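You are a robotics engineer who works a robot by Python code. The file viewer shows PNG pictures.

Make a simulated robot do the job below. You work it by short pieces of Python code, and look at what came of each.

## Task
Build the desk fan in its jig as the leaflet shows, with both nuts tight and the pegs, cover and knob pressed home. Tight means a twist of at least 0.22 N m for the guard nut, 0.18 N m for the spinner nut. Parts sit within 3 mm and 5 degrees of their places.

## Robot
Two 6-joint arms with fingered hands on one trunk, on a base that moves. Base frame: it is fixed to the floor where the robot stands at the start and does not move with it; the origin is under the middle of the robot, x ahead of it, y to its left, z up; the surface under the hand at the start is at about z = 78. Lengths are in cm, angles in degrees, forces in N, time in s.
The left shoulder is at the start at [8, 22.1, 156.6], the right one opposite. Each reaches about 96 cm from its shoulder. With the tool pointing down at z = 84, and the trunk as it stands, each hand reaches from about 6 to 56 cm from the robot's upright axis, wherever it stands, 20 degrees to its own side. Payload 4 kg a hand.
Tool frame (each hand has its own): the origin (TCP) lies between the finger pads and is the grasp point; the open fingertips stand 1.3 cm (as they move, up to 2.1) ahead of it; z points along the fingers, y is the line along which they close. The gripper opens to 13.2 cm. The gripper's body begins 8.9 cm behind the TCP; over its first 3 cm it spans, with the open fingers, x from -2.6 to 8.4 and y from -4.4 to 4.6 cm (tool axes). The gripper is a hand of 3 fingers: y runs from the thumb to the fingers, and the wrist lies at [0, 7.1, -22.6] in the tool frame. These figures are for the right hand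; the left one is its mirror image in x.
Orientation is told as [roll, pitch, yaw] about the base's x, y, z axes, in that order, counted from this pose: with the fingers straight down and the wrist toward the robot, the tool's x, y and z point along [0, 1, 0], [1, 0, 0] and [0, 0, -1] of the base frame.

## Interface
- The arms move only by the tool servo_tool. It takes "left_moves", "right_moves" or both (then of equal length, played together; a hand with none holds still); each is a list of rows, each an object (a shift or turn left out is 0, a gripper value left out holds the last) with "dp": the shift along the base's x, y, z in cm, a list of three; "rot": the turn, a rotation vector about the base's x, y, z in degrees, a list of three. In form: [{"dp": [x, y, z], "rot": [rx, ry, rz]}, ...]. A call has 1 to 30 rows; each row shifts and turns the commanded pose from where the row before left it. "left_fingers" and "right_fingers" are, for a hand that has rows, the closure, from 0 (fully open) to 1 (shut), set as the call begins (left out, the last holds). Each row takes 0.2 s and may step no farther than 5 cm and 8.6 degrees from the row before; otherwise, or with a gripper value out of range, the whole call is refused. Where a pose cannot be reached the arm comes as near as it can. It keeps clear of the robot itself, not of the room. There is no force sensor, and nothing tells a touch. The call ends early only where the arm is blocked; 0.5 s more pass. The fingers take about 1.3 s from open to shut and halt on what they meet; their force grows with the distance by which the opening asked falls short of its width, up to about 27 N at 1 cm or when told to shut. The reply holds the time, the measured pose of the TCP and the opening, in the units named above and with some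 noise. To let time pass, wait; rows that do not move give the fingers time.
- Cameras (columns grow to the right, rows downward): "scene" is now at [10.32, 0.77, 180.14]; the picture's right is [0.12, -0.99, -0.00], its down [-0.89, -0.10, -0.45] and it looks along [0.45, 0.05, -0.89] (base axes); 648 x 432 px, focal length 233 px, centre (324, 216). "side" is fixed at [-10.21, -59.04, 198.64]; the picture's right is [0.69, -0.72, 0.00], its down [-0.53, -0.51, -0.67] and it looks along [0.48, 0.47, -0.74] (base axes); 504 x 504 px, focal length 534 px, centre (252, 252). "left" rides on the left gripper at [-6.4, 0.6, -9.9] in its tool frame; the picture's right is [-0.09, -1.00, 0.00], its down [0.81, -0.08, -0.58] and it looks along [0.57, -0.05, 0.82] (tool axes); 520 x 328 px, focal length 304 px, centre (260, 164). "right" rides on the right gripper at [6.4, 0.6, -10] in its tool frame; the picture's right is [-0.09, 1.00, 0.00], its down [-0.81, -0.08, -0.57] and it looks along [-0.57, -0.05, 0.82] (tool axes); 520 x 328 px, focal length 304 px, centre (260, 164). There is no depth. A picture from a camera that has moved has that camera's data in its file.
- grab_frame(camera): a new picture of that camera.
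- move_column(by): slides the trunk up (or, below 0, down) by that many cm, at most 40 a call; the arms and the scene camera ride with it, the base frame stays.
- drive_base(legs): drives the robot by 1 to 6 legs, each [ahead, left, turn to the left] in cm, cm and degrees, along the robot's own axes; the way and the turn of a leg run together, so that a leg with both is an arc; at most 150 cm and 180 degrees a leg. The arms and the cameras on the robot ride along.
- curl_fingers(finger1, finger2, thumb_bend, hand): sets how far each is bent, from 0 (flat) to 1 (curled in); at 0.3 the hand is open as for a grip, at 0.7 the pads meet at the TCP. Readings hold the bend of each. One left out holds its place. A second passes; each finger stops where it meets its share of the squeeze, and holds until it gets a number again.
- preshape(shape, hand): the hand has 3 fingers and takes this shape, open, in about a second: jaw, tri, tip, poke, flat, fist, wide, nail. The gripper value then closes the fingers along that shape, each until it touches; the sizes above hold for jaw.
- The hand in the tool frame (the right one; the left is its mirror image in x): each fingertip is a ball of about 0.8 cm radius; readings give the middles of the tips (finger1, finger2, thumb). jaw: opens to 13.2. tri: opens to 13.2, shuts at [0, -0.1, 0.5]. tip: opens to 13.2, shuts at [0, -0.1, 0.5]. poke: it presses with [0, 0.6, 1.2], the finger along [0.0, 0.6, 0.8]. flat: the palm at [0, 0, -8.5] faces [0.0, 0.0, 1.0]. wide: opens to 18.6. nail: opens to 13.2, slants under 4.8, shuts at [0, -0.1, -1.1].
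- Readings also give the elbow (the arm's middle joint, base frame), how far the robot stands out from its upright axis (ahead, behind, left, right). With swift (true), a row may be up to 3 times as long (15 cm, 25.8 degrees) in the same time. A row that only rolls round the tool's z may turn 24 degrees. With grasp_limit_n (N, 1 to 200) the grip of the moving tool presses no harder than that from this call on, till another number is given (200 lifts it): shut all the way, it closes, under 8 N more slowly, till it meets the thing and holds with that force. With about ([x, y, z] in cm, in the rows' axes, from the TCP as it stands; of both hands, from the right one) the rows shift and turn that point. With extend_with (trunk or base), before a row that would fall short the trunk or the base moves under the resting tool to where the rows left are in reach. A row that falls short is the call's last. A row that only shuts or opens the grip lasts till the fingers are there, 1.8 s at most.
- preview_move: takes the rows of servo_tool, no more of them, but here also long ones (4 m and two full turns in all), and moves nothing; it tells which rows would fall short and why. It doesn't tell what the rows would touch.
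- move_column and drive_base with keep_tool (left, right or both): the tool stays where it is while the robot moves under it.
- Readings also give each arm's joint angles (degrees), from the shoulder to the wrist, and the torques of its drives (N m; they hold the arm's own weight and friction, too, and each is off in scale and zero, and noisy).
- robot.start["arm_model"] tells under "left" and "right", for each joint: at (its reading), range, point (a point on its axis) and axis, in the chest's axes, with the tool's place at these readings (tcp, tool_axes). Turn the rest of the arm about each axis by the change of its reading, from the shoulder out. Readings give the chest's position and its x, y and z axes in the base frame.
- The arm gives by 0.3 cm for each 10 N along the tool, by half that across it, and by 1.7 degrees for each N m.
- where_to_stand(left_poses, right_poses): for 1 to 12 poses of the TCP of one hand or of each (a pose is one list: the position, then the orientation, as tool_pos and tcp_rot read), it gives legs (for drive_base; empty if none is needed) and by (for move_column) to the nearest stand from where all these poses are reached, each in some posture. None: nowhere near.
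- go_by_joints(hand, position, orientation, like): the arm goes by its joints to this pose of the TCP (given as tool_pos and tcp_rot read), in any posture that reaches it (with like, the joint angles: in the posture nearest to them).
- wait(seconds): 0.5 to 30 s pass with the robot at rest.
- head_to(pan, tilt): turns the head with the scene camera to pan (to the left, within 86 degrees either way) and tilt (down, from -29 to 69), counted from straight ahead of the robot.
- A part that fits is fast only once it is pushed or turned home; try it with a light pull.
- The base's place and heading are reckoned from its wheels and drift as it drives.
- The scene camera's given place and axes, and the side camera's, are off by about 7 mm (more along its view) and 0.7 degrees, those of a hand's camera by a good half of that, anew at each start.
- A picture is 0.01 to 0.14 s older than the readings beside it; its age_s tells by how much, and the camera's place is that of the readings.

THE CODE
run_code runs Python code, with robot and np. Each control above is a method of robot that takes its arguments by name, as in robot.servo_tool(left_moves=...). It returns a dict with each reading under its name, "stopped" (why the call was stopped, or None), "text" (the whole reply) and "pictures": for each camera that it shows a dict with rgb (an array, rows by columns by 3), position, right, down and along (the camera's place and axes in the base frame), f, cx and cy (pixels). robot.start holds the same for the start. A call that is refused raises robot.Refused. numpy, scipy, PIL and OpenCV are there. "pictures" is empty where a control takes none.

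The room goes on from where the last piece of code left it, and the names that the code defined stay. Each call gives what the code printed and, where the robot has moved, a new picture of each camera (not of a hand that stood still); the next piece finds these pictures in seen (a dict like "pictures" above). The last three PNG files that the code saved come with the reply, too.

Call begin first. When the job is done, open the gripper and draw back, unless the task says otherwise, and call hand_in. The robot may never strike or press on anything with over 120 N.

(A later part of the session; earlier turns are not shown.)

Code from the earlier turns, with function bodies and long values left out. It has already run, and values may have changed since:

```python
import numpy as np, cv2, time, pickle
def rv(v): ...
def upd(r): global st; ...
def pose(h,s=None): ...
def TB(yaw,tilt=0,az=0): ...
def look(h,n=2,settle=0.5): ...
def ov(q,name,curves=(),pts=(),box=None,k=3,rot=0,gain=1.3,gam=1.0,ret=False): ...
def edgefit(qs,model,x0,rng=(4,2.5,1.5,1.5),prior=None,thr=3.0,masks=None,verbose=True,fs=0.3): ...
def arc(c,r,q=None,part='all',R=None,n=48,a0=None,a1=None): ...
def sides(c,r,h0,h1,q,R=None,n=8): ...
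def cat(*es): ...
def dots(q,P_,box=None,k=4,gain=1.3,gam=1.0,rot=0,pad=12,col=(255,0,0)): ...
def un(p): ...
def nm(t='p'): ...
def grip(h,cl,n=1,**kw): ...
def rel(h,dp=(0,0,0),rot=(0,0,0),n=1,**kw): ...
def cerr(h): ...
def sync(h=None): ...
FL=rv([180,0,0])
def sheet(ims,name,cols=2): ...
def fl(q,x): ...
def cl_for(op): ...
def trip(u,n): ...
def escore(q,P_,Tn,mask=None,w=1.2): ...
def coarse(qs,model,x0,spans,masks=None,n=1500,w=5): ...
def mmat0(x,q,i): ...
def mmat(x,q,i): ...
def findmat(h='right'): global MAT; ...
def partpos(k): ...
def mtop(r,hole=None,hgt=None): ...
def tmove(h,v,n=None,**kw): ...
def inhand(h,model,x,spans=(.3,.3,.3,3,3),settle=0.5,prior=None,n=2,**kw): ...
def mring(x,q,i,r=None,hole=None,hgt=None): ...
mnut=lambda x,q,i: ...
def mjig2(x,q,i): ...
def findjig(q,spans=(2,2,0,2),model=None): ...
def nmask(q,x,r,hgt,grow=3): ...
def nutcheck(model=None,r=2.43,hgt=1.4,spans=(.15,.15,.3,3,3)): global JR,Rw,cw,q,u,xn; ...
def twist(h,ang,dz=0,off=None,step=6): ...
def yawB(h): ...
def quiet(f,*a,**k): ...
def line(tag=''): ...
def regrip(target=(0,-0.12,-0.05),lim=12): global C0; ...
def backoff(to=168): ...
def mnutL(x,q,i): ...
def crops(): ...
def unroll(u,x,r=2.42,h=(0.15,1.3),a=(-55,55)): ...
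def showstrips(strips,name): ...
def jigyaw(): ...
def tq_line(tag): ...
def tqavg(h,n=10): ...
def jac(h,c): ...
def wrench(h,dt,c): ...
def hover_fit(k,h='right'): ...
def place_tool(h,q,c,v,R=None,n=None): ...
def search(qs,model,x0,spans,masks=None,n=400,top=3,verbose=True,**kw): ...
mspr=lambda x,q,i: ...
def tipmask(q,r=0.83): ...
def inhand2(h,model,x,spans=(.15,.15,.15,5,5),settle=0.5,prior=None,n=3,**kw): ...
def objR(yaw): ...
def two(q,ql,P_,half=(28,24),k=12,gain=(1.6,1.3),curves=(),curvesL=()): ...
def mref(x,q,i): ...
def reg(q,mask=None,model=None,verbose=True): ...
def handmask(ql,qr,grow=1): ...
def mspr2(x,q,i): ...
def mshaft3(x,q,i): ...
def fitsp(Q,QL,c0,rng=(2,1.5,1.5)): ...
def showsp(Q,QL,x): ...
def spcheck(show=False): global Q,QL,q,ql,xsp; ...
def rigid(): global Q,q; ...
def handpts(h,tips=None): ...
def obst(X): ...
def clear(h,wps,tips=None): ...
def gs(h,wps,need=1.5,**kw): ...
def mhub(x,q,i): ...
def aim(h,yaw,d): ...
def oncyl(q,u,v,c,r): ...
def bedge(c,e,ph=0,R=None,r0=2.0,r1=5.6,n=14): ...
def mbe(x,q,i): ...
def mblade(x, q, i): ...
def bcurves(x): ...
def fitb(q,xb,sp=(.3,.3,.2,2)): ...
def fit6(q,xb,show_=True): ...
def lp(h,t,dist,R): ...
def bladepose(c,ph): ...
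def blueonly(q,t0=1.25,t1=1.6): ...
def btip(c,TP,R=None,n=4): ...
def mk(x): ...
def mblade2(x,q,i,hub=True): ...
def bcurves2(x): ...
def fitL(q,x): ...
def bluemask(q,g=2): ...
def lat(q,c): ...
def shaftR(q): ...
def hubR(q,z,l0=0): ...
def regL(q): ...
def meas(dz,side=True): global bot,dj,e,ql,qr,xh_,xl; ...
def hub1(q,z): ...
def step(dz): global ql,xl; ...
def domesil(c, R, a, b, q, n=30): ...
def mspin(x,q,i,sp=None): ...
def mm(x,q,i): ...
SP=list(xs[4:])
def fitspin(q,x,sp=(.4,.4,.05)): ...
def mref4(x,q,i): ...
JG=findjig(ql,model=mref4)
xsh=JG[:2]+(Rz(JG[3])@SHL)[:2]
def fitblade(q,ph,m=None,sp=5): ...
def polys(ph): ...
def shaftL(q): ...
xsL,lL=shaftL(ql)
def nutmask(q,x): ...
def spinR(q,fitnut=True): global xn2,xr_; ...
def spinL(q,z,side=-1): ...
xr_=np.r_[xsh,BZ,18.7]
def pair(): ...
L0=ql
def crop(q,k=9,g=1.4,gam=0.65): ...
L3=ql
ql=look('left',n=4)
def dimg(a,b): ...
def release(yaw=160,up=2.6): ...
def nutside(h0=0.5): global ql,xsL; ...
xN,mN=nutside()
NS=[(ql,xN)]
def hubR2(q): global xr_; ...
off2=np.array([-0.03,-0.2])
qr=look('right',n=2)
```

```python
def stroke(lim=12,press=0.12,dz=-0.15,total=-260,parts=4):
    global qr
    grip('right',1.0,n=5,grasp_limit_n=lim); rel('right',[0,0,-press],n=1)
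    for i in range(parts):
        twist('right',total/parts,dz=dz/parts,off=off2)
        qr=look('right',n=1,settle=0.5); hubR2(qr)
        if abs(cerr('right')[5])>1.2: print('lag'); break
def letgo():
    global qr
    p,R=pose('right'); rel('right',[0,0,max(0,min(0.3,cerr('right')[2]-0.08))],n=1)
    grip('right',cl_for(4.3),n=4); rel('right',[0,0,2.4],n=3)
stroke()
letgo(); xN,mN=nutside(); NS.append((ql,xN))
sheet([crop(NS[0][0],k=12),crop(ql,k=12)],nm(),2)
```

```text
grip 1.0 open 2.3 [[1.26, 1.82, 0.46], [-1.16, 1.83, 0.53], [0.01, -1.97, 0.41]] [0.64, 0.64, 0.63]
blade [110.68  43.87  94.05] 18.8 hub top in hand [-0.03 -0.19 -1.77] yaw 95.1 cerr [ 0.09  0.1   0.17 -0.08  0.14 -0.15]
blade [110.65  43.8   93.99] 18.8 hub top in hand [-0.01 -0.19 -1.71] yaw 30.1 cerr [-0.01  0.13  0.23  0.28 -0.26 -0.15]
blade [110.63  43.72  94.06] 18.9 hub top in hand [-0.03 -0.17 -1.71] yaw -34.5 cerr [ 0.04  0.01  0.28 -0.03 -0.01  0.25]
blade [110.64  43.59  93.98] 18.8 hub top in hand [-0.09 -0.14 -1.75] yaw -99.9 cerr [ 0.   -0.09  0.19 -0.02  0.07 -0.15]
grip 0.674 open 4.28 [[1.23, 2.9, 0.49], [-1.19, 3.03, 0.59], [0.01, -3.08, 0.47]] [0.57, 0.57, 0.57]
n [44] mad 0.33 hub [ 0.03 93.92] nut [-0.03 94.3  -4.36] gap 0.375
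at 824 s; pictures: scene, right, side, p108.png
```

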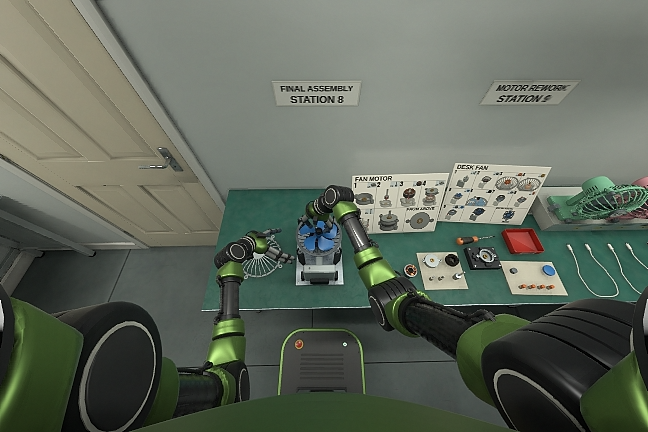

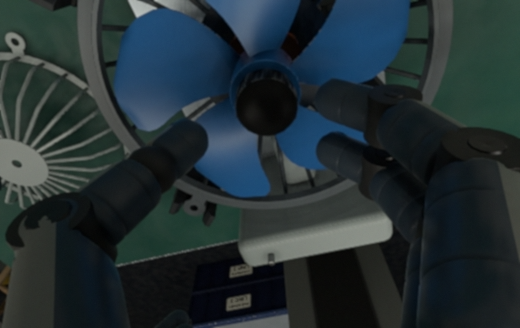

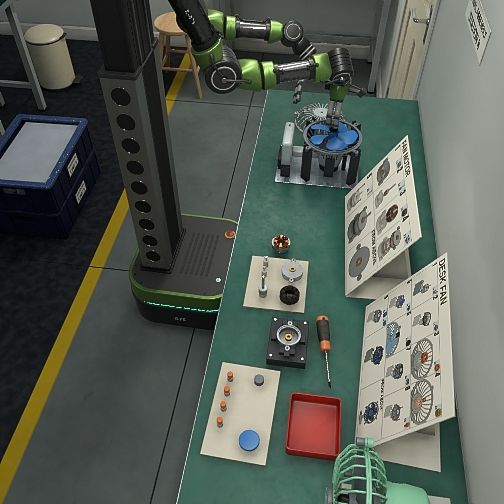

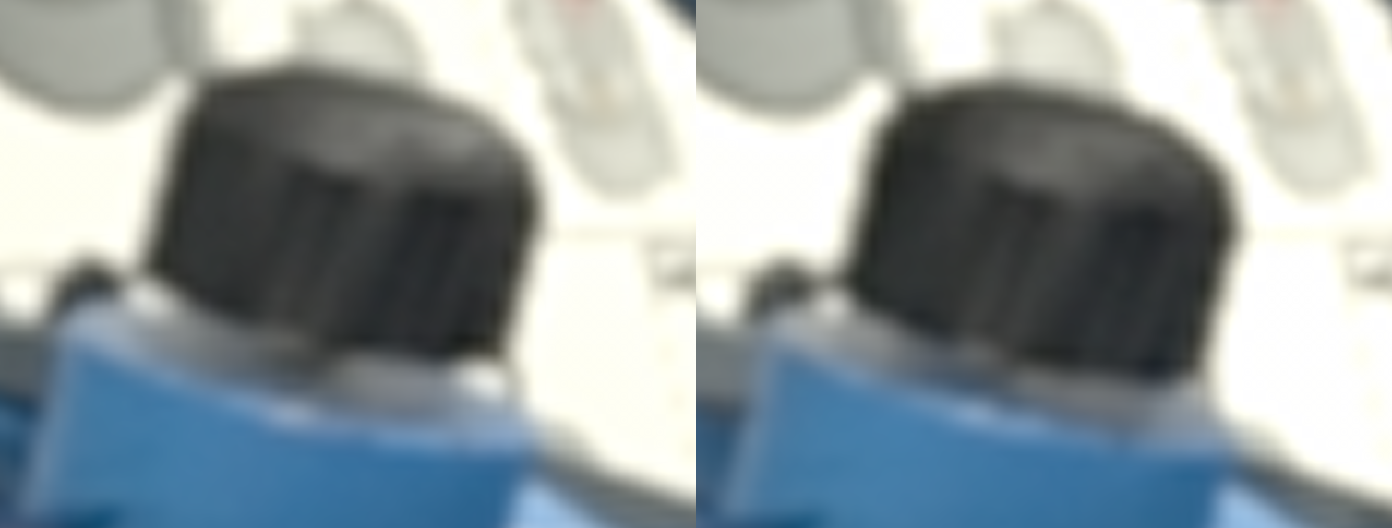

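```python
def again(h):
    global qr
    qr=look('right',n=1); hubR2(qr)
    place_tool('right',qr,xr_[:3],[*off2,-2.5],TB(yawB('right')),n=3)
    twist('right',160-yawB('right'),off=off2,step=10)
    qr=look('right',n=2); hubR2(qr)
    place_tool('right',qr,xr_[:3],[*off2,h],TB(160),n=2)
    qr=look('right',n=2); hubR2(qr)
for h in (-1.78,-1.68):
    again(h); stroke(dz=-0.11); letgo(); xN,mN=nutside(0.35); NS.append((ql,xN))
sheet([crop(n_[0],k=11) for n_ in NS[-4:]],nm(),2)
```

```text
blade [110.74  43.68  94.03] 18.8 hub top in hand [-0.1  -0.25 -4.28] yaw -99.9 cerr [ 0.2   0.03  0.38 -0.02  0.07 -0.15]
blade [110.74  43.68  94.1 ] 18.8 hub top in hand [-0.09 -0.22 -2.41] yaw 160.3 cerr [ 0.16  0.03  0.28  0.12 -0.39  0.18]
blade [110.8   43.72  94.05] 18.7 hub top in hand [-0.12 -0.25 -1.8 ] yaw 159.7 cerr [ 0.12  0.05  0.32 -0.12  0.02 -0.15]
grip 1.0 open 2.26 [[1.23, 1.89, 0.52], [-1.21, 1.9, 0.56], [0.01, -2.0, 0.39]] [0.64, 0.63, 0.63]
blade [110.76  43.79  94.08] 18.8 hub top in hand [-0.07 -0.14 -1.7 ] yaw 94.6 cerr [ 0.18  0.14  0.37 -0.08 -0.3  -0.25]
blade [110.67  43.76  93.94] 18.8 hub top in hand [-0.08 -0.17 -1.69] yaw 29.7 cerr [ 0.08  0.13  0.24  0.16  0.07 -0.15]
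blade [110.6   43.77  94.09] 18.7 hub top in hand [-0.07 -0.23 -1.7 ] yaw -35.3 cerr [ 0.07  0.08  0.35  0.04 -0.04 -0.15]
blade [110.61  43.55  93.97] 18.7 hub top in hand [-0.11 -0.25 -1.71] yaw -100.1 cerr [-0.03  0.02  0.35  0.    0.31  0.05]
grip 0.674 open 4.31 [[1.21, 2.82, 0.51], [-1.15, 2.95, 0.48], [0.01, -3.06, 0.36]] [0.57, 0.57, 0.57]
n [45] mad 0.37 hub [ 0.03 93.91] nut [-0.05 94.16 -3.93] gap 0.247
blade [110.63  43.59  94.05] 18.7 hub top in hand [ 0.05 -0.36 -4.52] yaw -100.1 cerr [ 0.13 -0.09  0.59 -0.18  0.18  0.05]
blade [110.68  43.71  94.07] 18.8 hub top in hand [-0.07 -0.19 -2.28] yaw 159.6 cerr [ 0.22  0.09  0.31  0.02 -0.23 -0.28]
blade [110.76  43.7   94.05] 18.8 hub top in hand [-0.04 -0.18 -1.84] yaw 160.1 cerr [ 0.31 -0.06  0.51  0.13 -0.27 -0.12]
grip 1.0 open 2.3 [[1.21, 1.91, 0.53], [-1.22, 1.9, 0.47], [0.02, -1.95, 0.28]] [0.64, 0.64, 0.63]
blade [110.79  43.78  94.  ] 18.7 hub top in hand [-0.05 -0.21 -1.72] yaw 95.0 cerr [ 0.32  0.07  0.39  0.47 -0.32 -0.23]
blade [110.72  43.72  94.03] 18.8 hub top in hand [-0.04 -0.19 -1.66] yaw 30.1 cerr [ 0.23  0.09  0.49  0.28 -0.05 -0.13]
blade [110.64  43.76  94.01] 18.9 hub top in hand [-0.06 -0.18 -1.66] yaw -34.8 cerr [ 0.19  0.08  0.41  0.14  0.09 -0.03]
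blade [110.66  43.61  94.  ] 18.8 hub top in hand [-0.11 -0.18 -1.67] yaw -99.7 cerr [ 0.17 -0.06  0.53  0.11 -0.01  0.07]
grip 0.674 open 4.42 [[1.18, 3.0, 0.55], [-1.2, 2.89, 0.47], [0.03, -3.13, 0.34]] [0.57, 0.57, 0.56]
n [43] mad 0.22 hub [ 0.06 93.92] nut [ 0.03 94.09 -1.81] gap 0.164
at 879 s; pictures: scene, side, p109.png
```

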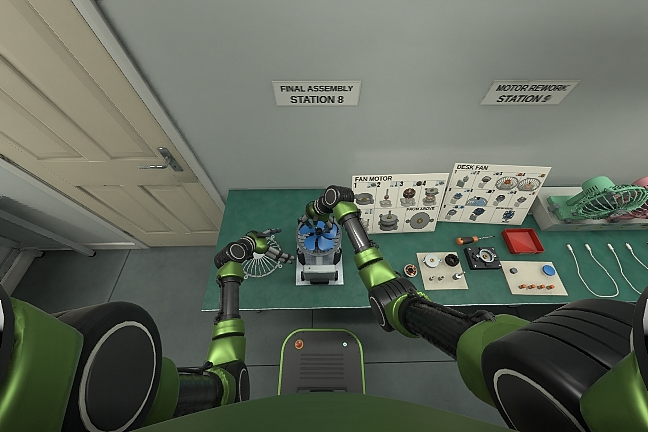

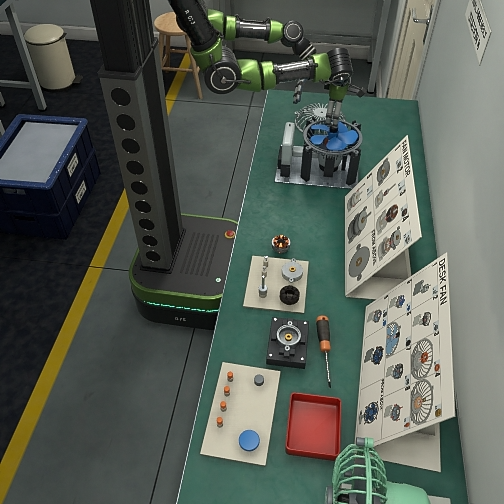

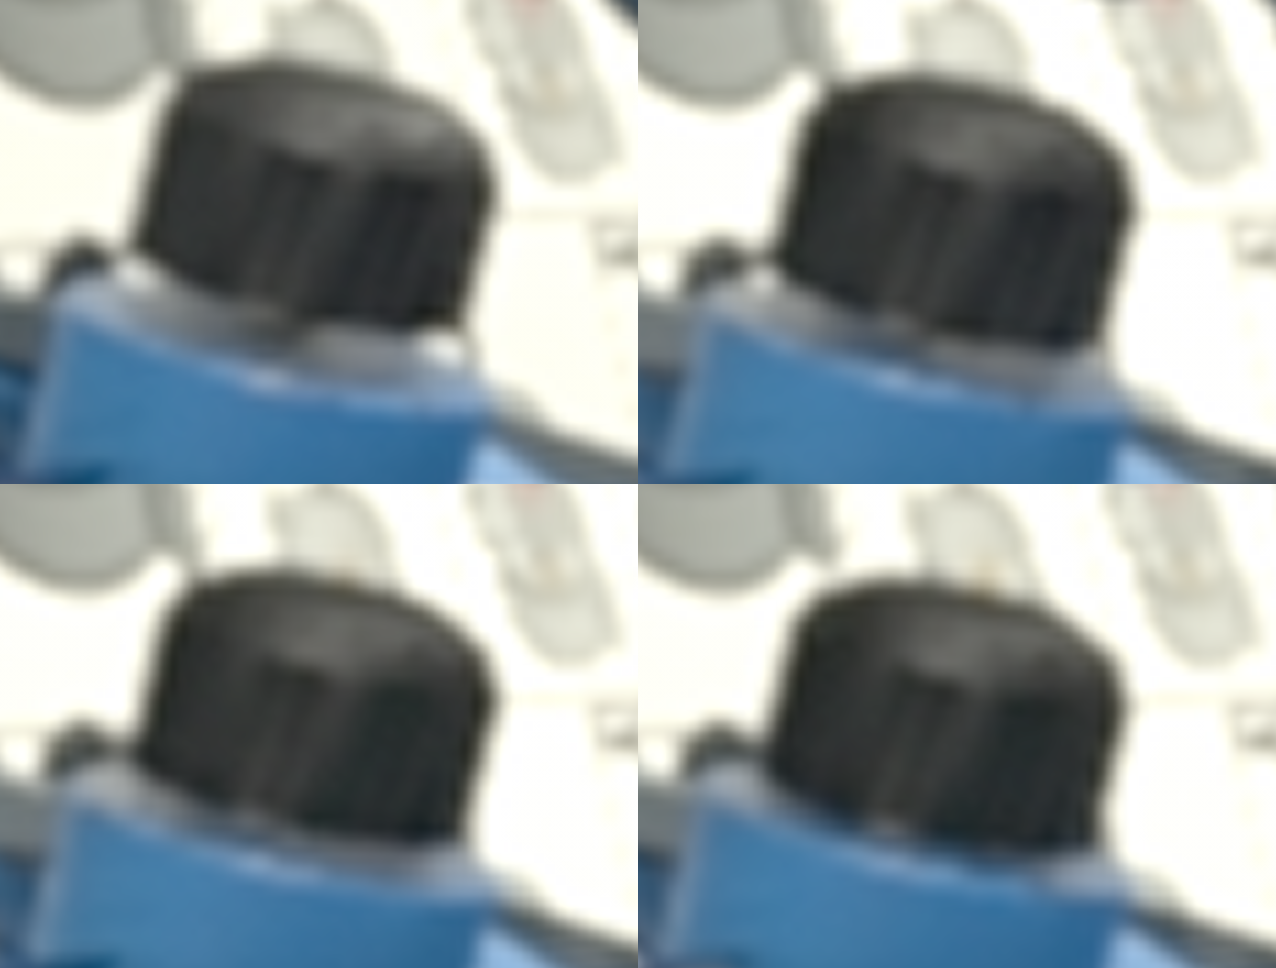

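```python
sync('right'); again(-1.58)
grip('right',1.0,n=5,grasp_limit_n=16); rel('right',[0,0,-0.08],n=1)
def tq(n=4):
    r=tqavg('right',n); return r
import itertools
def part(a,dz):
    global qr
    twist('right',a,dz=dz,off=off2)
    qr=look('right',n=1,settle=0.5); hubR2(qr); r=tqavg('right',3); print('    tq',np.round(r[0],2) if isinstance(r,tuple) else r)
    return r
RQ=[]
for i in range(8):
    RQ.append((yawB('right'),part(-32.5,-0.014),qr))
    if abs(cerr('right')[5])>0.7 or abs(xr_[3]-18.8)>1.5: print('resists'); break
```

```text
blade [110.62  43.66  94.01] 18.8 hub top in hand [ 0.11 -0.27 -4.35] yaw -99.8 cerr [ 0.    0.   -0.01  0.    0.    0.  ]
blade [110.64  43.77  94.02] 18.8 hub top in hand [-0.32 -0.28 -2.43] yaw 159.9 cerr [-0.35  0.03 -0.07 -0.01 -0.43  0.05]
blade [110.62  43.71  94.07] 18.9 hub top in hand [ 0.08 -0.24 -1.65] yaw 159.9 cerr [-0.23  0.15  0.08 -0.16 -0.42 -0.05]
grip 1.0 open 2.4 [[1.17, 1.96, 0.49], [-1.15, 1.72, 0.53], [0.07, -1.91, 0.36]] [0.63, 0.65, 0.63]
blade [110.75  43.67  93.9 ] 18.7 hub top in hand [ 0.09 -0.21 -1.6 ] yaw 127.3 cerr [-0.16  0.11 -0.05 -0.08 -0.18 -0.15]
    tq [-1.92 13.74 -0.02  7.09  0.6  -0.43  0.  ]
blade [110.71  43.74  93.93] 18.9 hub top in hand [ 0.09 -0.21 -1.57] yaw 95.0 cerr [-0.21  0.16 -0.11 -0.01 -0.6   0.05]
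    tq [-1.84 16.07 -0.07  6.88  0.57 -0.49 -0.08]
blade [110.63  43.78  94.07] 18.9 hub top in hand [ 0.08 -0.19 -1.52] yaw 62.1 cerr [-0.4   0.2   0.07  0.17 -0.02 -0.35]
    tq [-2.94 18.49  0.11  6.97  1.21 -0.25 -0.24]
blade [110.57  43.68  94.  ] 18.8 hub top in hand [ 0.05 -0.19 -1.54] yaw 29.8 cerr [-0.51  0.04  0.01  0.32 -0.25 -0.15]
    tq [-2.58 19.25  0.03  6.78  1.26 -0.48 -0.32]
blade [110.69  43.72  93.97] 18.7 hub top in hand [ 0.04 -0.22 -1.49] yaw -2.9 cerr [-0.32 -0.01  0.02  0.5  -0.13 -0.35]
    tq [-2.27 20.59 -0.1   7.91  1.35  0.29 -0.36]
blade [110.74  43.7   94.06] 18.8 hub top in hand [ 0.03 -0.26 -1.49] yaw -35.3 cerr [-0.23 -0.09  0.02  0.27  0.12 -0.25]
    tq [-1.67 19.73 -0.13  8.66  1.32 -0.06 -0.15]
blade [110.65  43.69  94.03] 18.9 hub top in hand [ 0.01 -0.27 -1.48] yaw -67.8 cerr [-0.3  -0.09 -0.04  0.09  0.07 -0.25]
    tq [-1.16 18.18  0.09  9.34  1.27  0.25 -0.04]
blade [110.68  43.66  93.91] 18.9 hub top in hand [-0.04 -0.3  -1.52] yaw -100.3 cerr [-0.19  0.   -0.   -0.16  0.07 -0.25]
    tq [-0.79 17.44  0.13 10.12  1.03  0.9  -0.05]
at 921 s; pictures: scene, right, side
```

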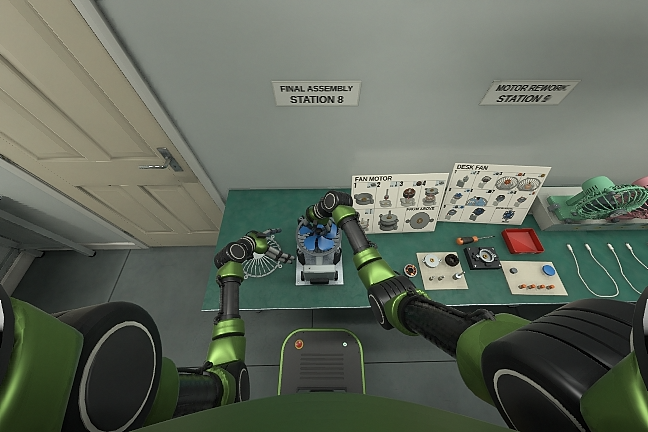

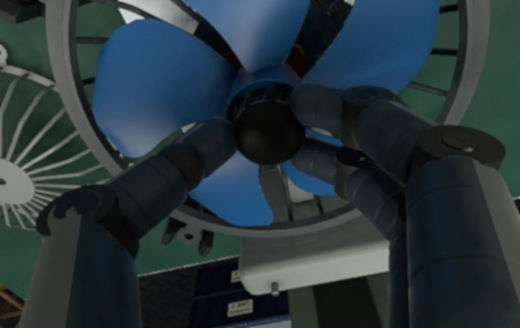

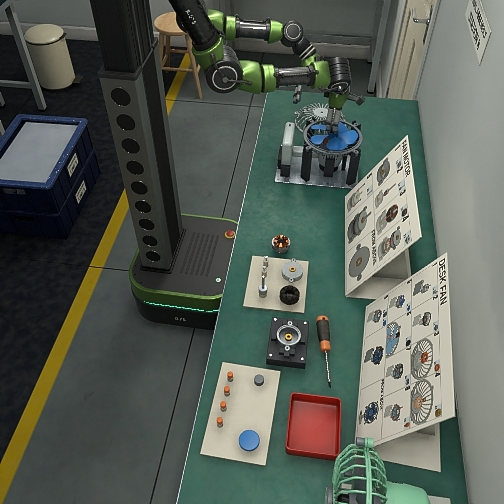

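```python
def flut(qs,k=5):
    return [ov(q_,'',[],box=(225,85,310,175),k=k,gain=3.0,gam=0.7,ret=True) for q_ in qs]
sheet(flut([r[2] for r in RQ]),nm(),4)
grip('right',cl_for(4.3),n=4); rel('right',[0,0,2.4],n=3); xN,mN=nutside(0.1); NS.append((ql,xN))
sheet([crop(n_[0],k=11) for n_ in NS[-2:]],nm(),2)
```

```text
grip 0.674 open 4.33 [[1.16, 2.98, 0.48], [-1.2, 2.96, 0.48], [-0.05, -3.0, 0.47]] [0.57, 0.57, 0.57]
n [40] mad 0.39 hub [ 0.12 93.94] nut [ 0.01 93.99 -6.64] gap 0.043
at 924 s; pictures: scene, right, side, p110.png, p111.png
```

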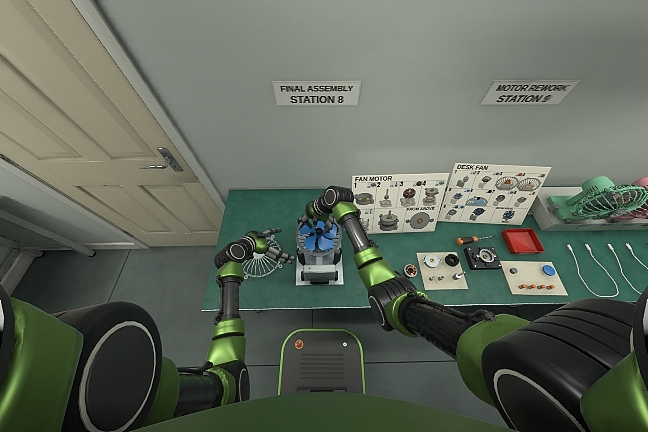

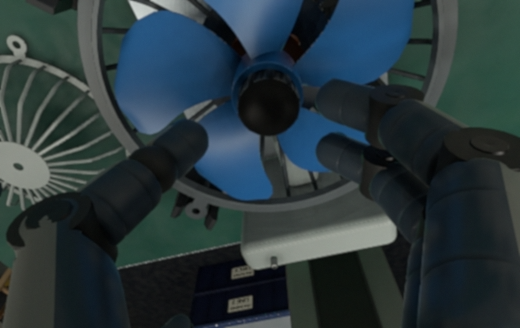

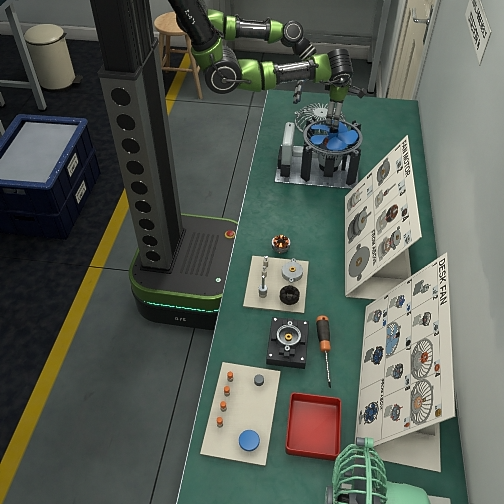

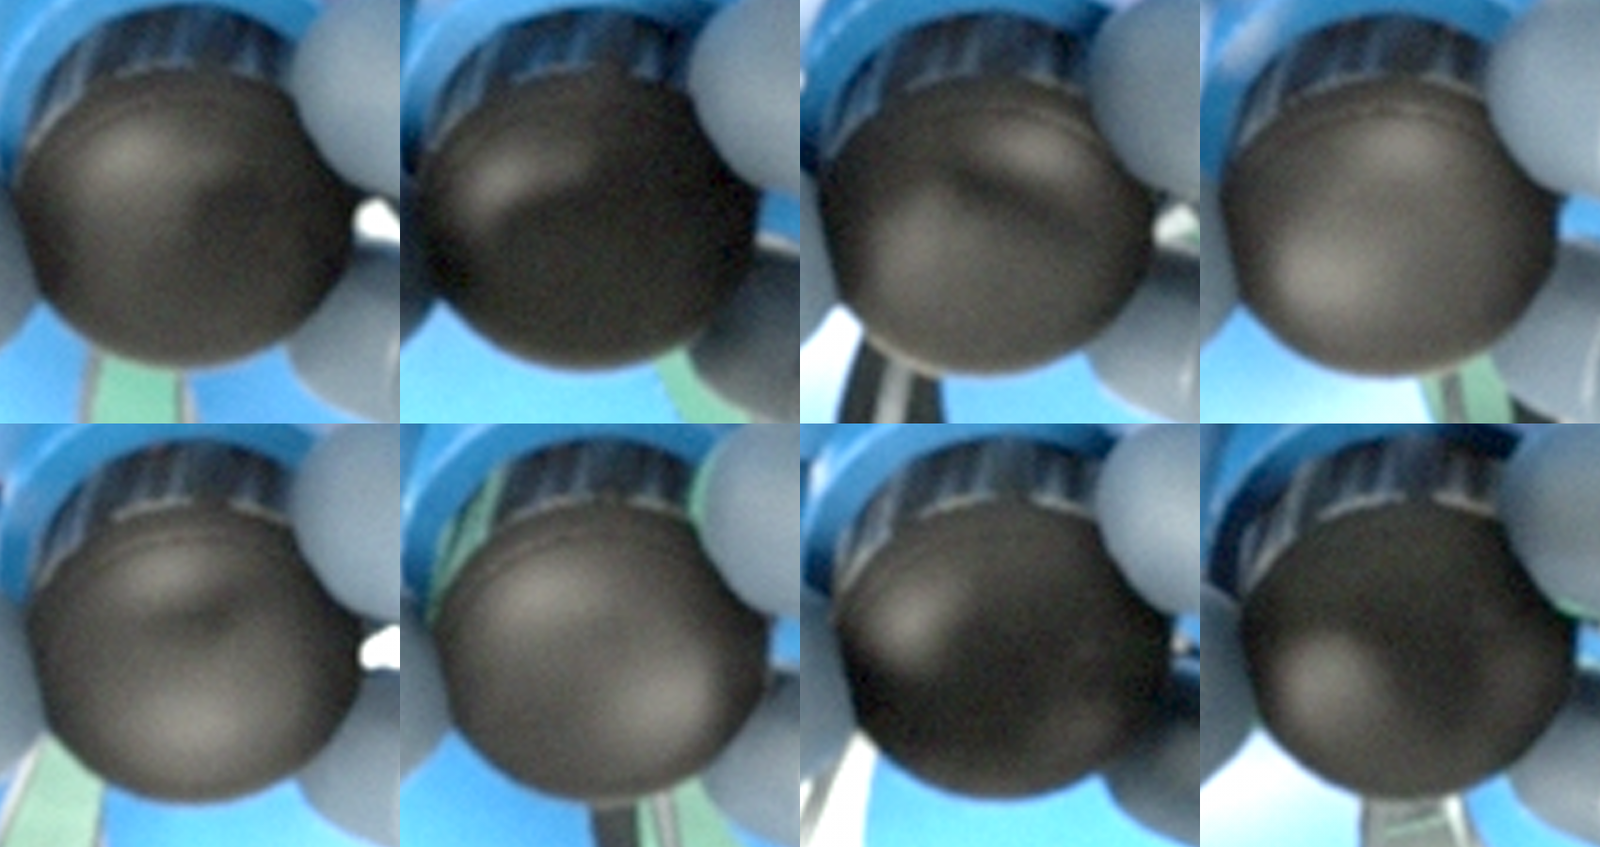

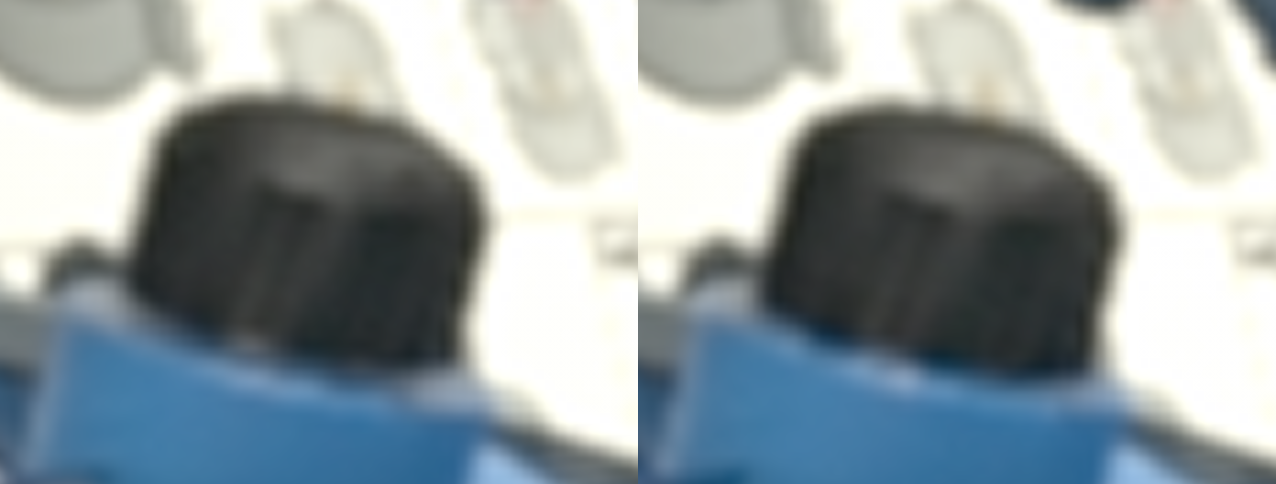

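```python
sync('right'); again(-1.52)
v=hubR2(qr)
if np.hypot(*(v[:2]-off2))>0.1:
    tmove('right',[*(0.8*(v[:2]-off2)),0]); qr=look('right',n=2); hubR2(qr)
grip('right',1.0,n=5,grasp_limit_n=16); rel('right',[0,0,-0.08],n=1)
RQ=[]
for i in range(8):
    r=part(-20,-0.008); RQ.append((yawB('right'),r,qr))
    if abs(cerr('right')[5])>0.9 or abs(xr_[3]-18.8)>2.5: print('resists'); break
sheet(flut([r[2] for r in RQ]),nm(),4)
```

```text
blade [110.66  43.7   93.98] 19.0 hub top in hand [-0.12 -0.36 -4.02] yaw -100.1 cerr [0.01 0.01 0.   0.   0.   0.  ]
blade [110.7   43.84  94.04] 19.0 hub top in hand [-0.11 -0.14 -2.39] yaw 159.9 cerr [-0.05  0.19 -0.08 -0.36  0.06 -0.24]
blade [110.7   43.77  93.98] 19.0 hub top in hand [ 0.02 -0.16 -1.55] yaw 159.9 cerr [ 0.03  0.02 -0.01 -0.2  -0.16 -0.36]
blade [110.7   43.77  93.98] 19.0 hub top in hand [ 0.02 -0.16 -1.55] yaw 159.9 cerr [ 0.03  0.02 -0.01 -0.2  -0.16 -0.36]
grip 1.0 open 2.32 [[1.16, 1.86, 0.53], [-1.18, 1.71, 0.59], [-0.1, -2.0, 0.39]] [0.64, 0.65, 0.63]
blade [110.68  43.72  94.09] 18.9 hub top in hand [ 0.09 -0.24 -1.44] yaw 140.1 cerr [-0.04  0.1  -0.02 -0.1   0.2  -0.17]
    tq [-1.21 12.8  -0.07  7.11  0.24 -0.46  0.02]
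blade [110.66  43.81  93.92] 18.9 hub top in hand [ 0.06 -0.25 -1.5 ] yaw 120.1 cerr [-0.1   0.24 -0.04 -0.22 -0.15 -0.16]
    tq [-0.83 14.68  0.01  7.32 -0.   -0.85 -0.14]
blade [110.56  43.71  94.02] 18.9 hub top in hand [ 0.06 -0.24 -1.47] yaw 100.2 cerr [-0.26  0.11 -0.02 -0.41 -0.48 -0.06]
    tq [-1.68 16.27 -0.07  7.07  0.36 -0.83 -0.15]
blade [110.63  43.69  94.05] 19.1 hub top in hand [ 0.08 -0.21 -1.43] yaw 80.1 cerr [-0.17  0.12 -0.01 -0.15 -0.38 -0.16]
    tq [-1.83 17.   -0.05  6.9   0.63 -0.93 -0.24]
blade [110.61  43.74  94.  ] 18.9 hub top in hand [ 0.07 -0.2  -1.45] yaw 60.3 cerr [-0.22  0.12 -0.02 -0.15 -0.37  0.03]
    tq [-1.68 18.56  0.07  7.04  0.63 -0.82 -0.19]
blade [110.63  43.79  94.03] 16.3 hub top in hand [ 0.01 -0.19 -1.46] yaw 40.2 cerr [-0.21  0.01 -0.01  0.11 -0.25 -0.06]
    tq [-2.64 19.85 -0.08  7.18  1.22 -0.39 -0.34]
blade [110.63  43.77  93.96] 16.0 hub top in hand [ 0.03 -0.17 -1.42] yaw 20.3 cerr [-0.25  0.13 -0.05  0.21 -0.41  0.04]
    tq [-1.91 20.37 -0.03  7.68  1.06 -0.05 -0.2 ]
resists
at 959 s; pictures: scene, right, side, p112.png
```

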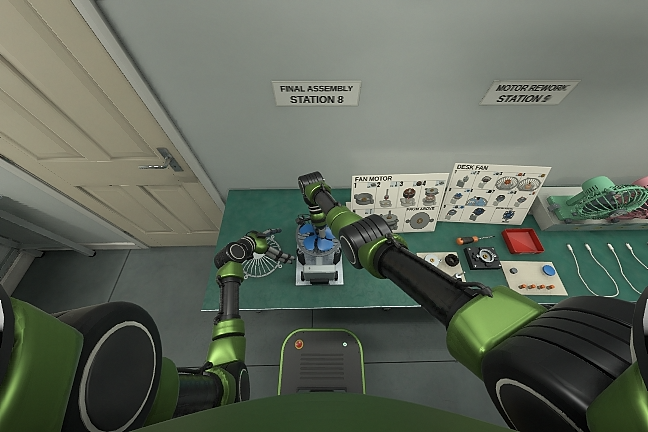

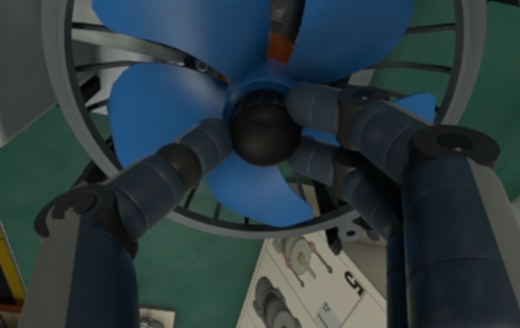

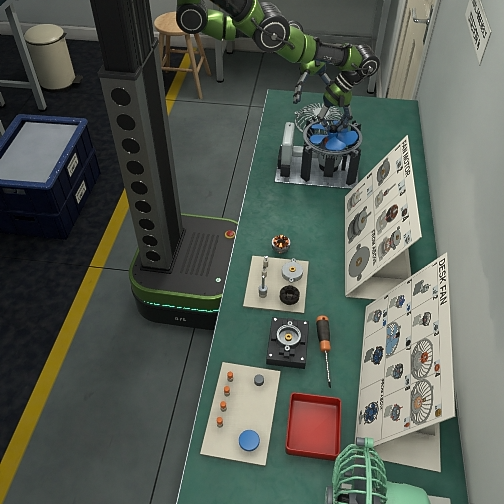

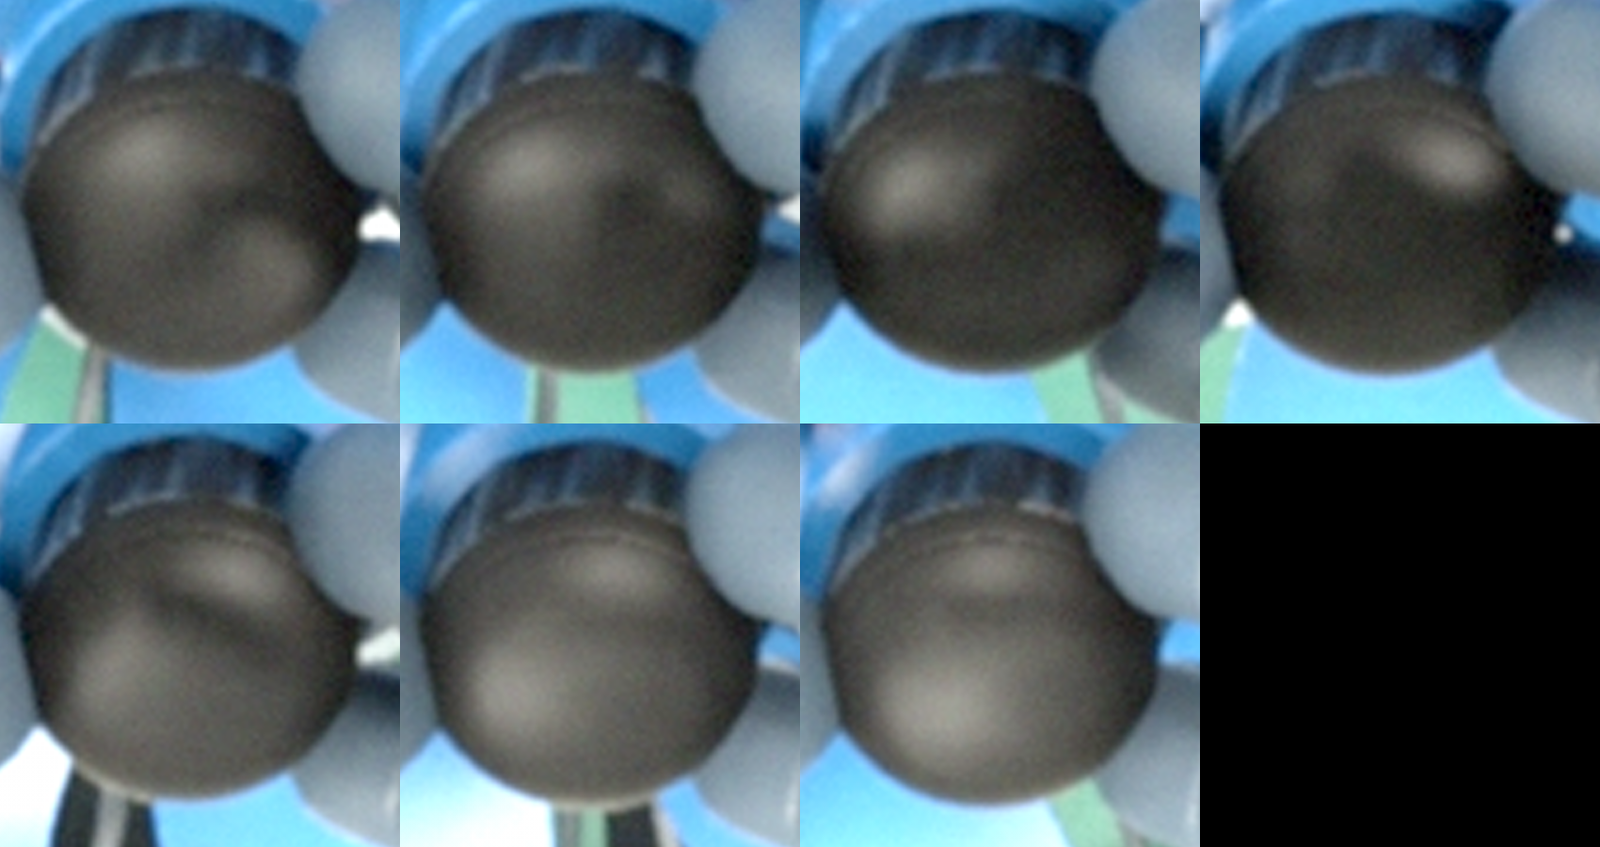

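```python
RQ2=[RQ[-1]]
for i in range(5):
    r=part(-12,-0.004); RQ2.append((yawB('right'),r,qr))
    if abs(cerr('right')[5])>1.0 or abs(xr_[3]-16)>2.5: print('resists'); break
sheet(flut([r[2] for r in RQ2],k=6),nm(),3)
```

```text
blade [110.66  43.88  94.02] 15.4 hub top in hand [ 0.01 -0.19 -1.42] yaw 8.2 cerr [-0.23  0.12 -0.04  0.28 -0.46 -0.07]
    tq [-1.96 19.72 -0.01  7.28  1.16 -0.34 -0.18]
blade [110.61  43.8   93.99] 15.1 hub top in hand [-0.01 -0.21 -1.42] yaw -3.6 cerr [-0.19  0.01 -0.06  0.45 -0.09  0.14]
    tq [-2.39 18.97  0.05  6.98  1.49 -0.71 -0.19]
blade [110.64  43.74  94.  ] 14.8 hub top in hand [-0.02 -0.2  -1.4 ] yaw -15.8 cerr [-0.19  0.01 -0.09  0.39 -0.11 -0.06]
    tq [-2.13 19.06  0.03  7.68  1.44 -0.34 -0.11]
blade [110.66  43.74  94.02] 14.5 hub top in hand [-0.04 -0.19 -1.37] yaw -27.4 cerr [-0.1   0.   -0.04  0.54 -0.3   0.33]
    tq [-1.36 19.71  0.09  8.26  1.26  0.18 -0.1 ]
blade [110.61  43.69  94.07] 14.3 hub top in hand [-0.12 -0.18 -1.36] yaw -39.7 cerr [-0.09 -0.02  0.03  0.17 -0.14  0.03]
    tq [-1.   18.11 -0.13  8.08  1.1  -0.16  0.11]
at 974 s; pictures: scene, right, side, p113.png
```

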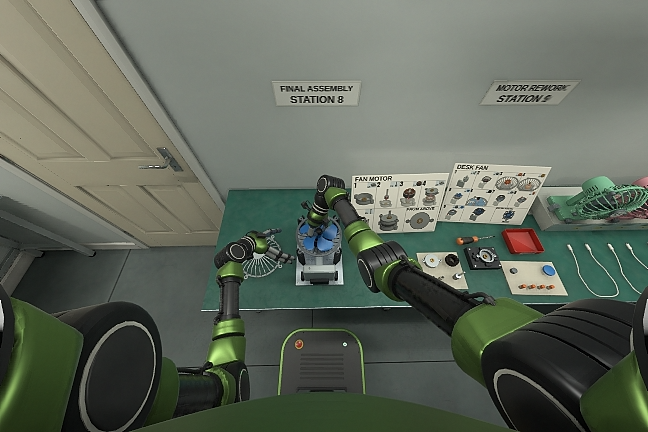

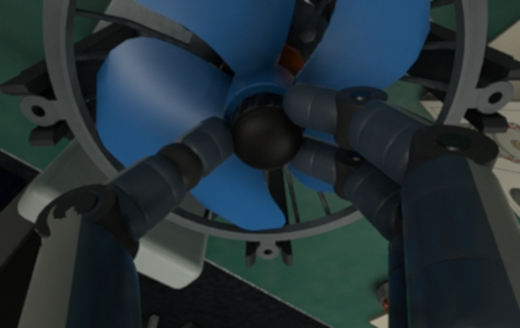

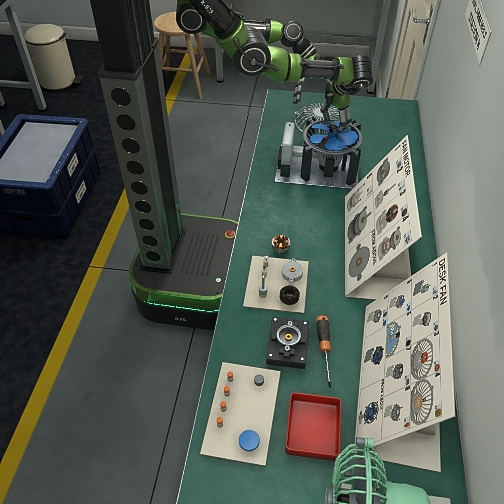

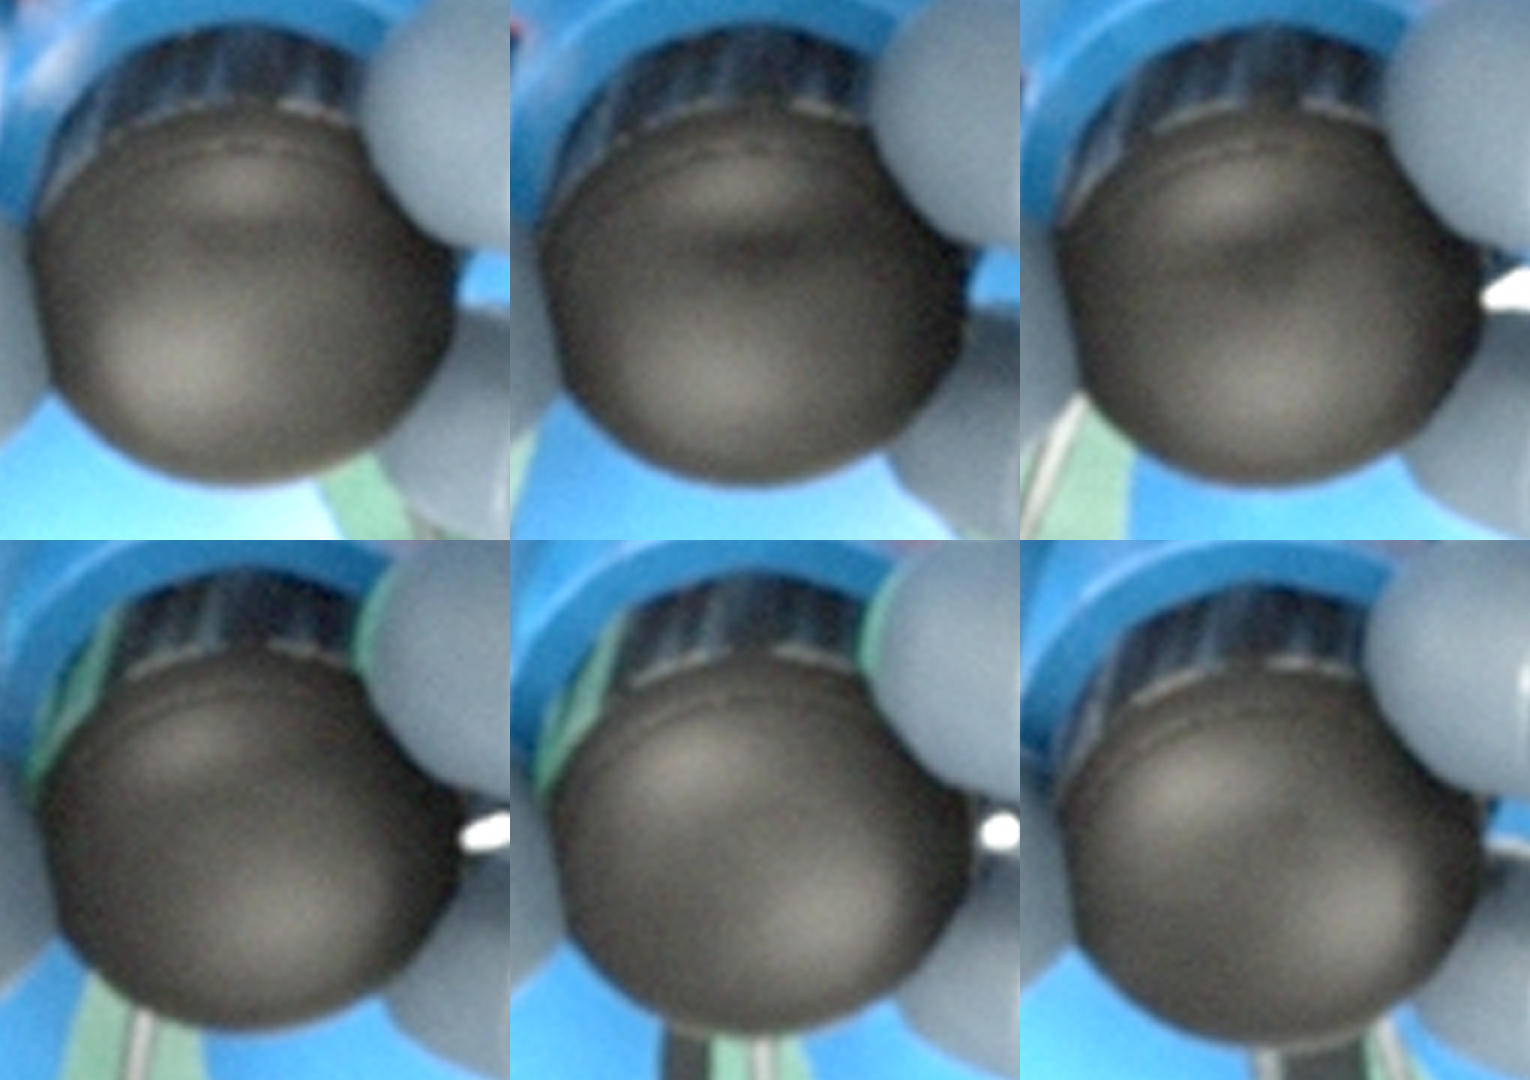

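```python
RQ3=[RQ2[-1]]
for i in range(3):
    r=part(-10,-0.003); RQ3.append((yawB('right'),r,qr))
    if abs(cerr('right')[5])>1.2: print('resists'); break
sheet(flut([r[2] for r in RQ3],k=5),nm(),4)
A=tqavg('right',14); print(A)
def jigyaw(q):
    x=search([q],mref4,np.r_[xr_[:2],xr_[2]-5.03,JG[3]],[.1,.1,.1,1.5],masks=[tipmask(q,1.0)*bluemask(q)],n=150); print('guard',un(x[:3]),x[3]-JG[3]); return x
jigyaw(RQ[0][2]); jigyaw(qr)
```

```text
blade [110.59  43.69  93.98] 14.1 hub top in hand [-0.16 -0.18 -1.38] yaw -49.0 cerr [-0.08  0.06 -0.14  0.34 -0.24  0.73]
    tq [-0.97 18.18 -0.04  8.47  1.2  -0.4   0.31]
blade [110.7   43.78  93.97] 13.9 hub top in hand [-0.21 -0.19 -1.4 ] yaw -59.2 cerr [-0.    0.19 -0.03  0.21 -0.07  0.53]
    tq [-0.77 18.38  0.01  9.15  1.24 -0.1   0.28]
blade [110.62  43.67  93.98] 13.6 hub top in hand [-0.24 -0.21 -1.38] yaw -69.4 cerr [ 0.    0.2  -0.04  0.09 -0.09  0.34]
    tq [-0.67 16.37 -0.01  8.42  1.04 -0.01  0.36]
(array([-0.74, 16.78, -0.02,  8.63,  1.09,  0.01,  0.35]), array([0.04, 0.18, 0.04, 0.09, 0.02, 0.02, 0.01]), array([-0.  ,  0.21, -0.04,  0.15, -0.01,  0.38]))
n [148] mad 0.16 guard [110.61  43.72  88.86] 0.3401573561138491
n [102] mad 0.13 guard [110.58  43.73  88.77] 0.1305647983348024
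at 989 s; pictures: scene, right, side, p114.png
```

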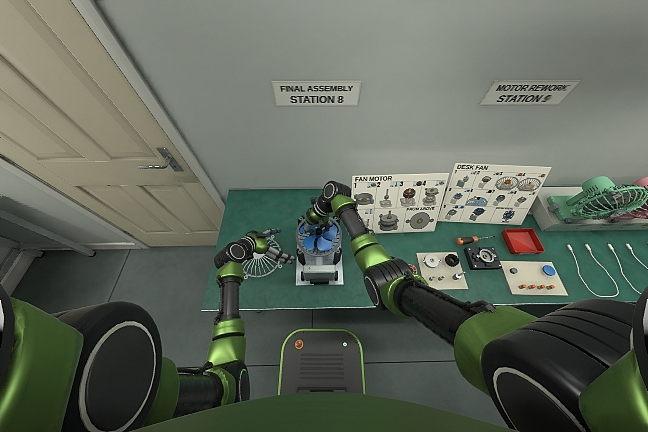

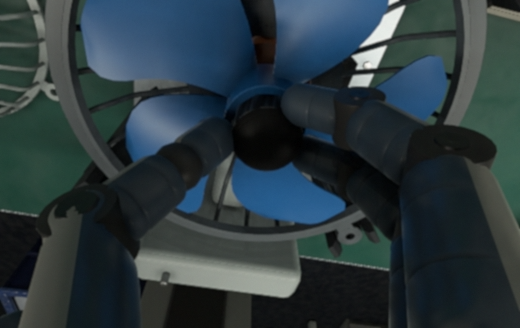

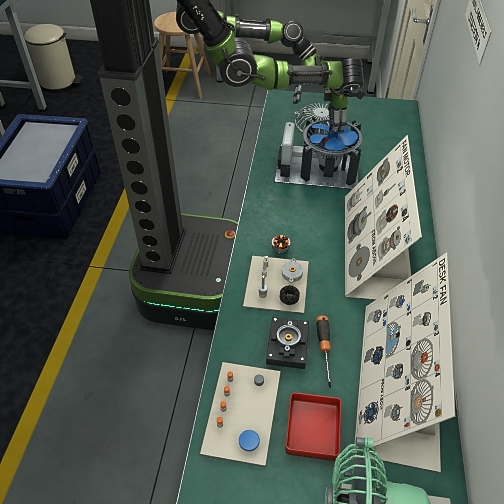

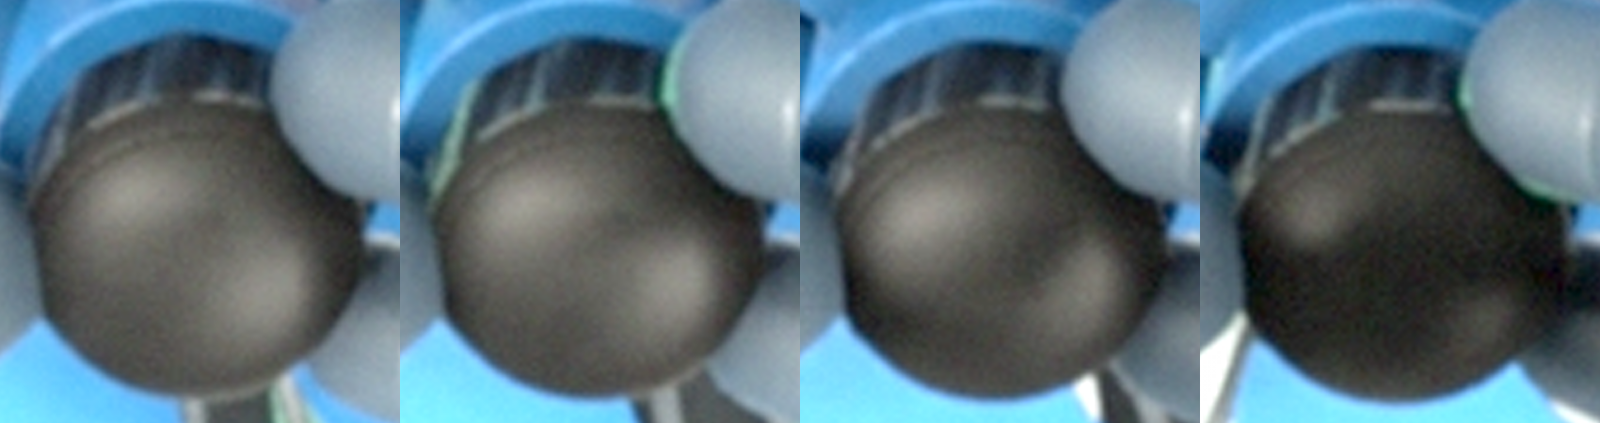

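```python
cN=pose('right')[0]+pose('right')[1]@FL@np.r_[-0.24,-0.21,-0.45]
grip('right',cl_for(4.3),n=5); upd(robot.wait(seconds=0.5))
Bq=tqavg('right',14); print(Bq); print('dtau',A[0]-Bq[0]); print('wrench',wrench('right',A[0]-Bq[0],cN)); print('lag',A[2]-Bq[2])
qr=look('right',n=3); hubR2(qr); Q0=qr
```

```text
grip 0.674 open 4.25 [[1.16, 3.03, 0.6], [-1.21, 2.92, 0.52], [-0.01, -2.99, 0.46]] [0.57, 0.57, 0.57]
(array([-0.14, 15.98, -0.04,  8.08,  0.57, -0.13,  0.12]), array([0.02, 0.04, 0.03, 0.03, 0.01, 0.01, 0.  ]), array([ 0.14,  0.05,  0.11,  0.09, -0.09, -0.06]))
dtau [-0.6   0.8   0.02  0.55  0.51  0.14  0.23]
wrench (array([ 0.79,  1.52,  1.73, -0.03, -0.01, -0.29]), array([[-1.07,  2.84, -4.36,  0.11,  1.86, -0.16],
       [-1.61, -1.9 ,  2.93,  0.02,  0.23,  1.89],
       [ 0.  , -0.71,  4.06, -0.16, -2.58,  2.15],
       [ 0.37,  0.48, -0.9 ,  0.81, -0.39, -0.26],
       [-0.25,  0.63, -0.87, -0.58, -0.27,  0.61],
       [-0.  ,  0.22, -0.34, -0.03, -0.54, -0.84]]))
lag [-0.15  0.16 -0.15  0.06  0.08  0.44]
blade [110.66  43.71  94.01] 14.3 hub top in hand [-0.23 -0.31 -1.48] yaw -69.8 cerr [ 0.14  0.05  0.11  0.09 -0.09 -0.06]
at 999 s; pictures: scene, right, side
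```

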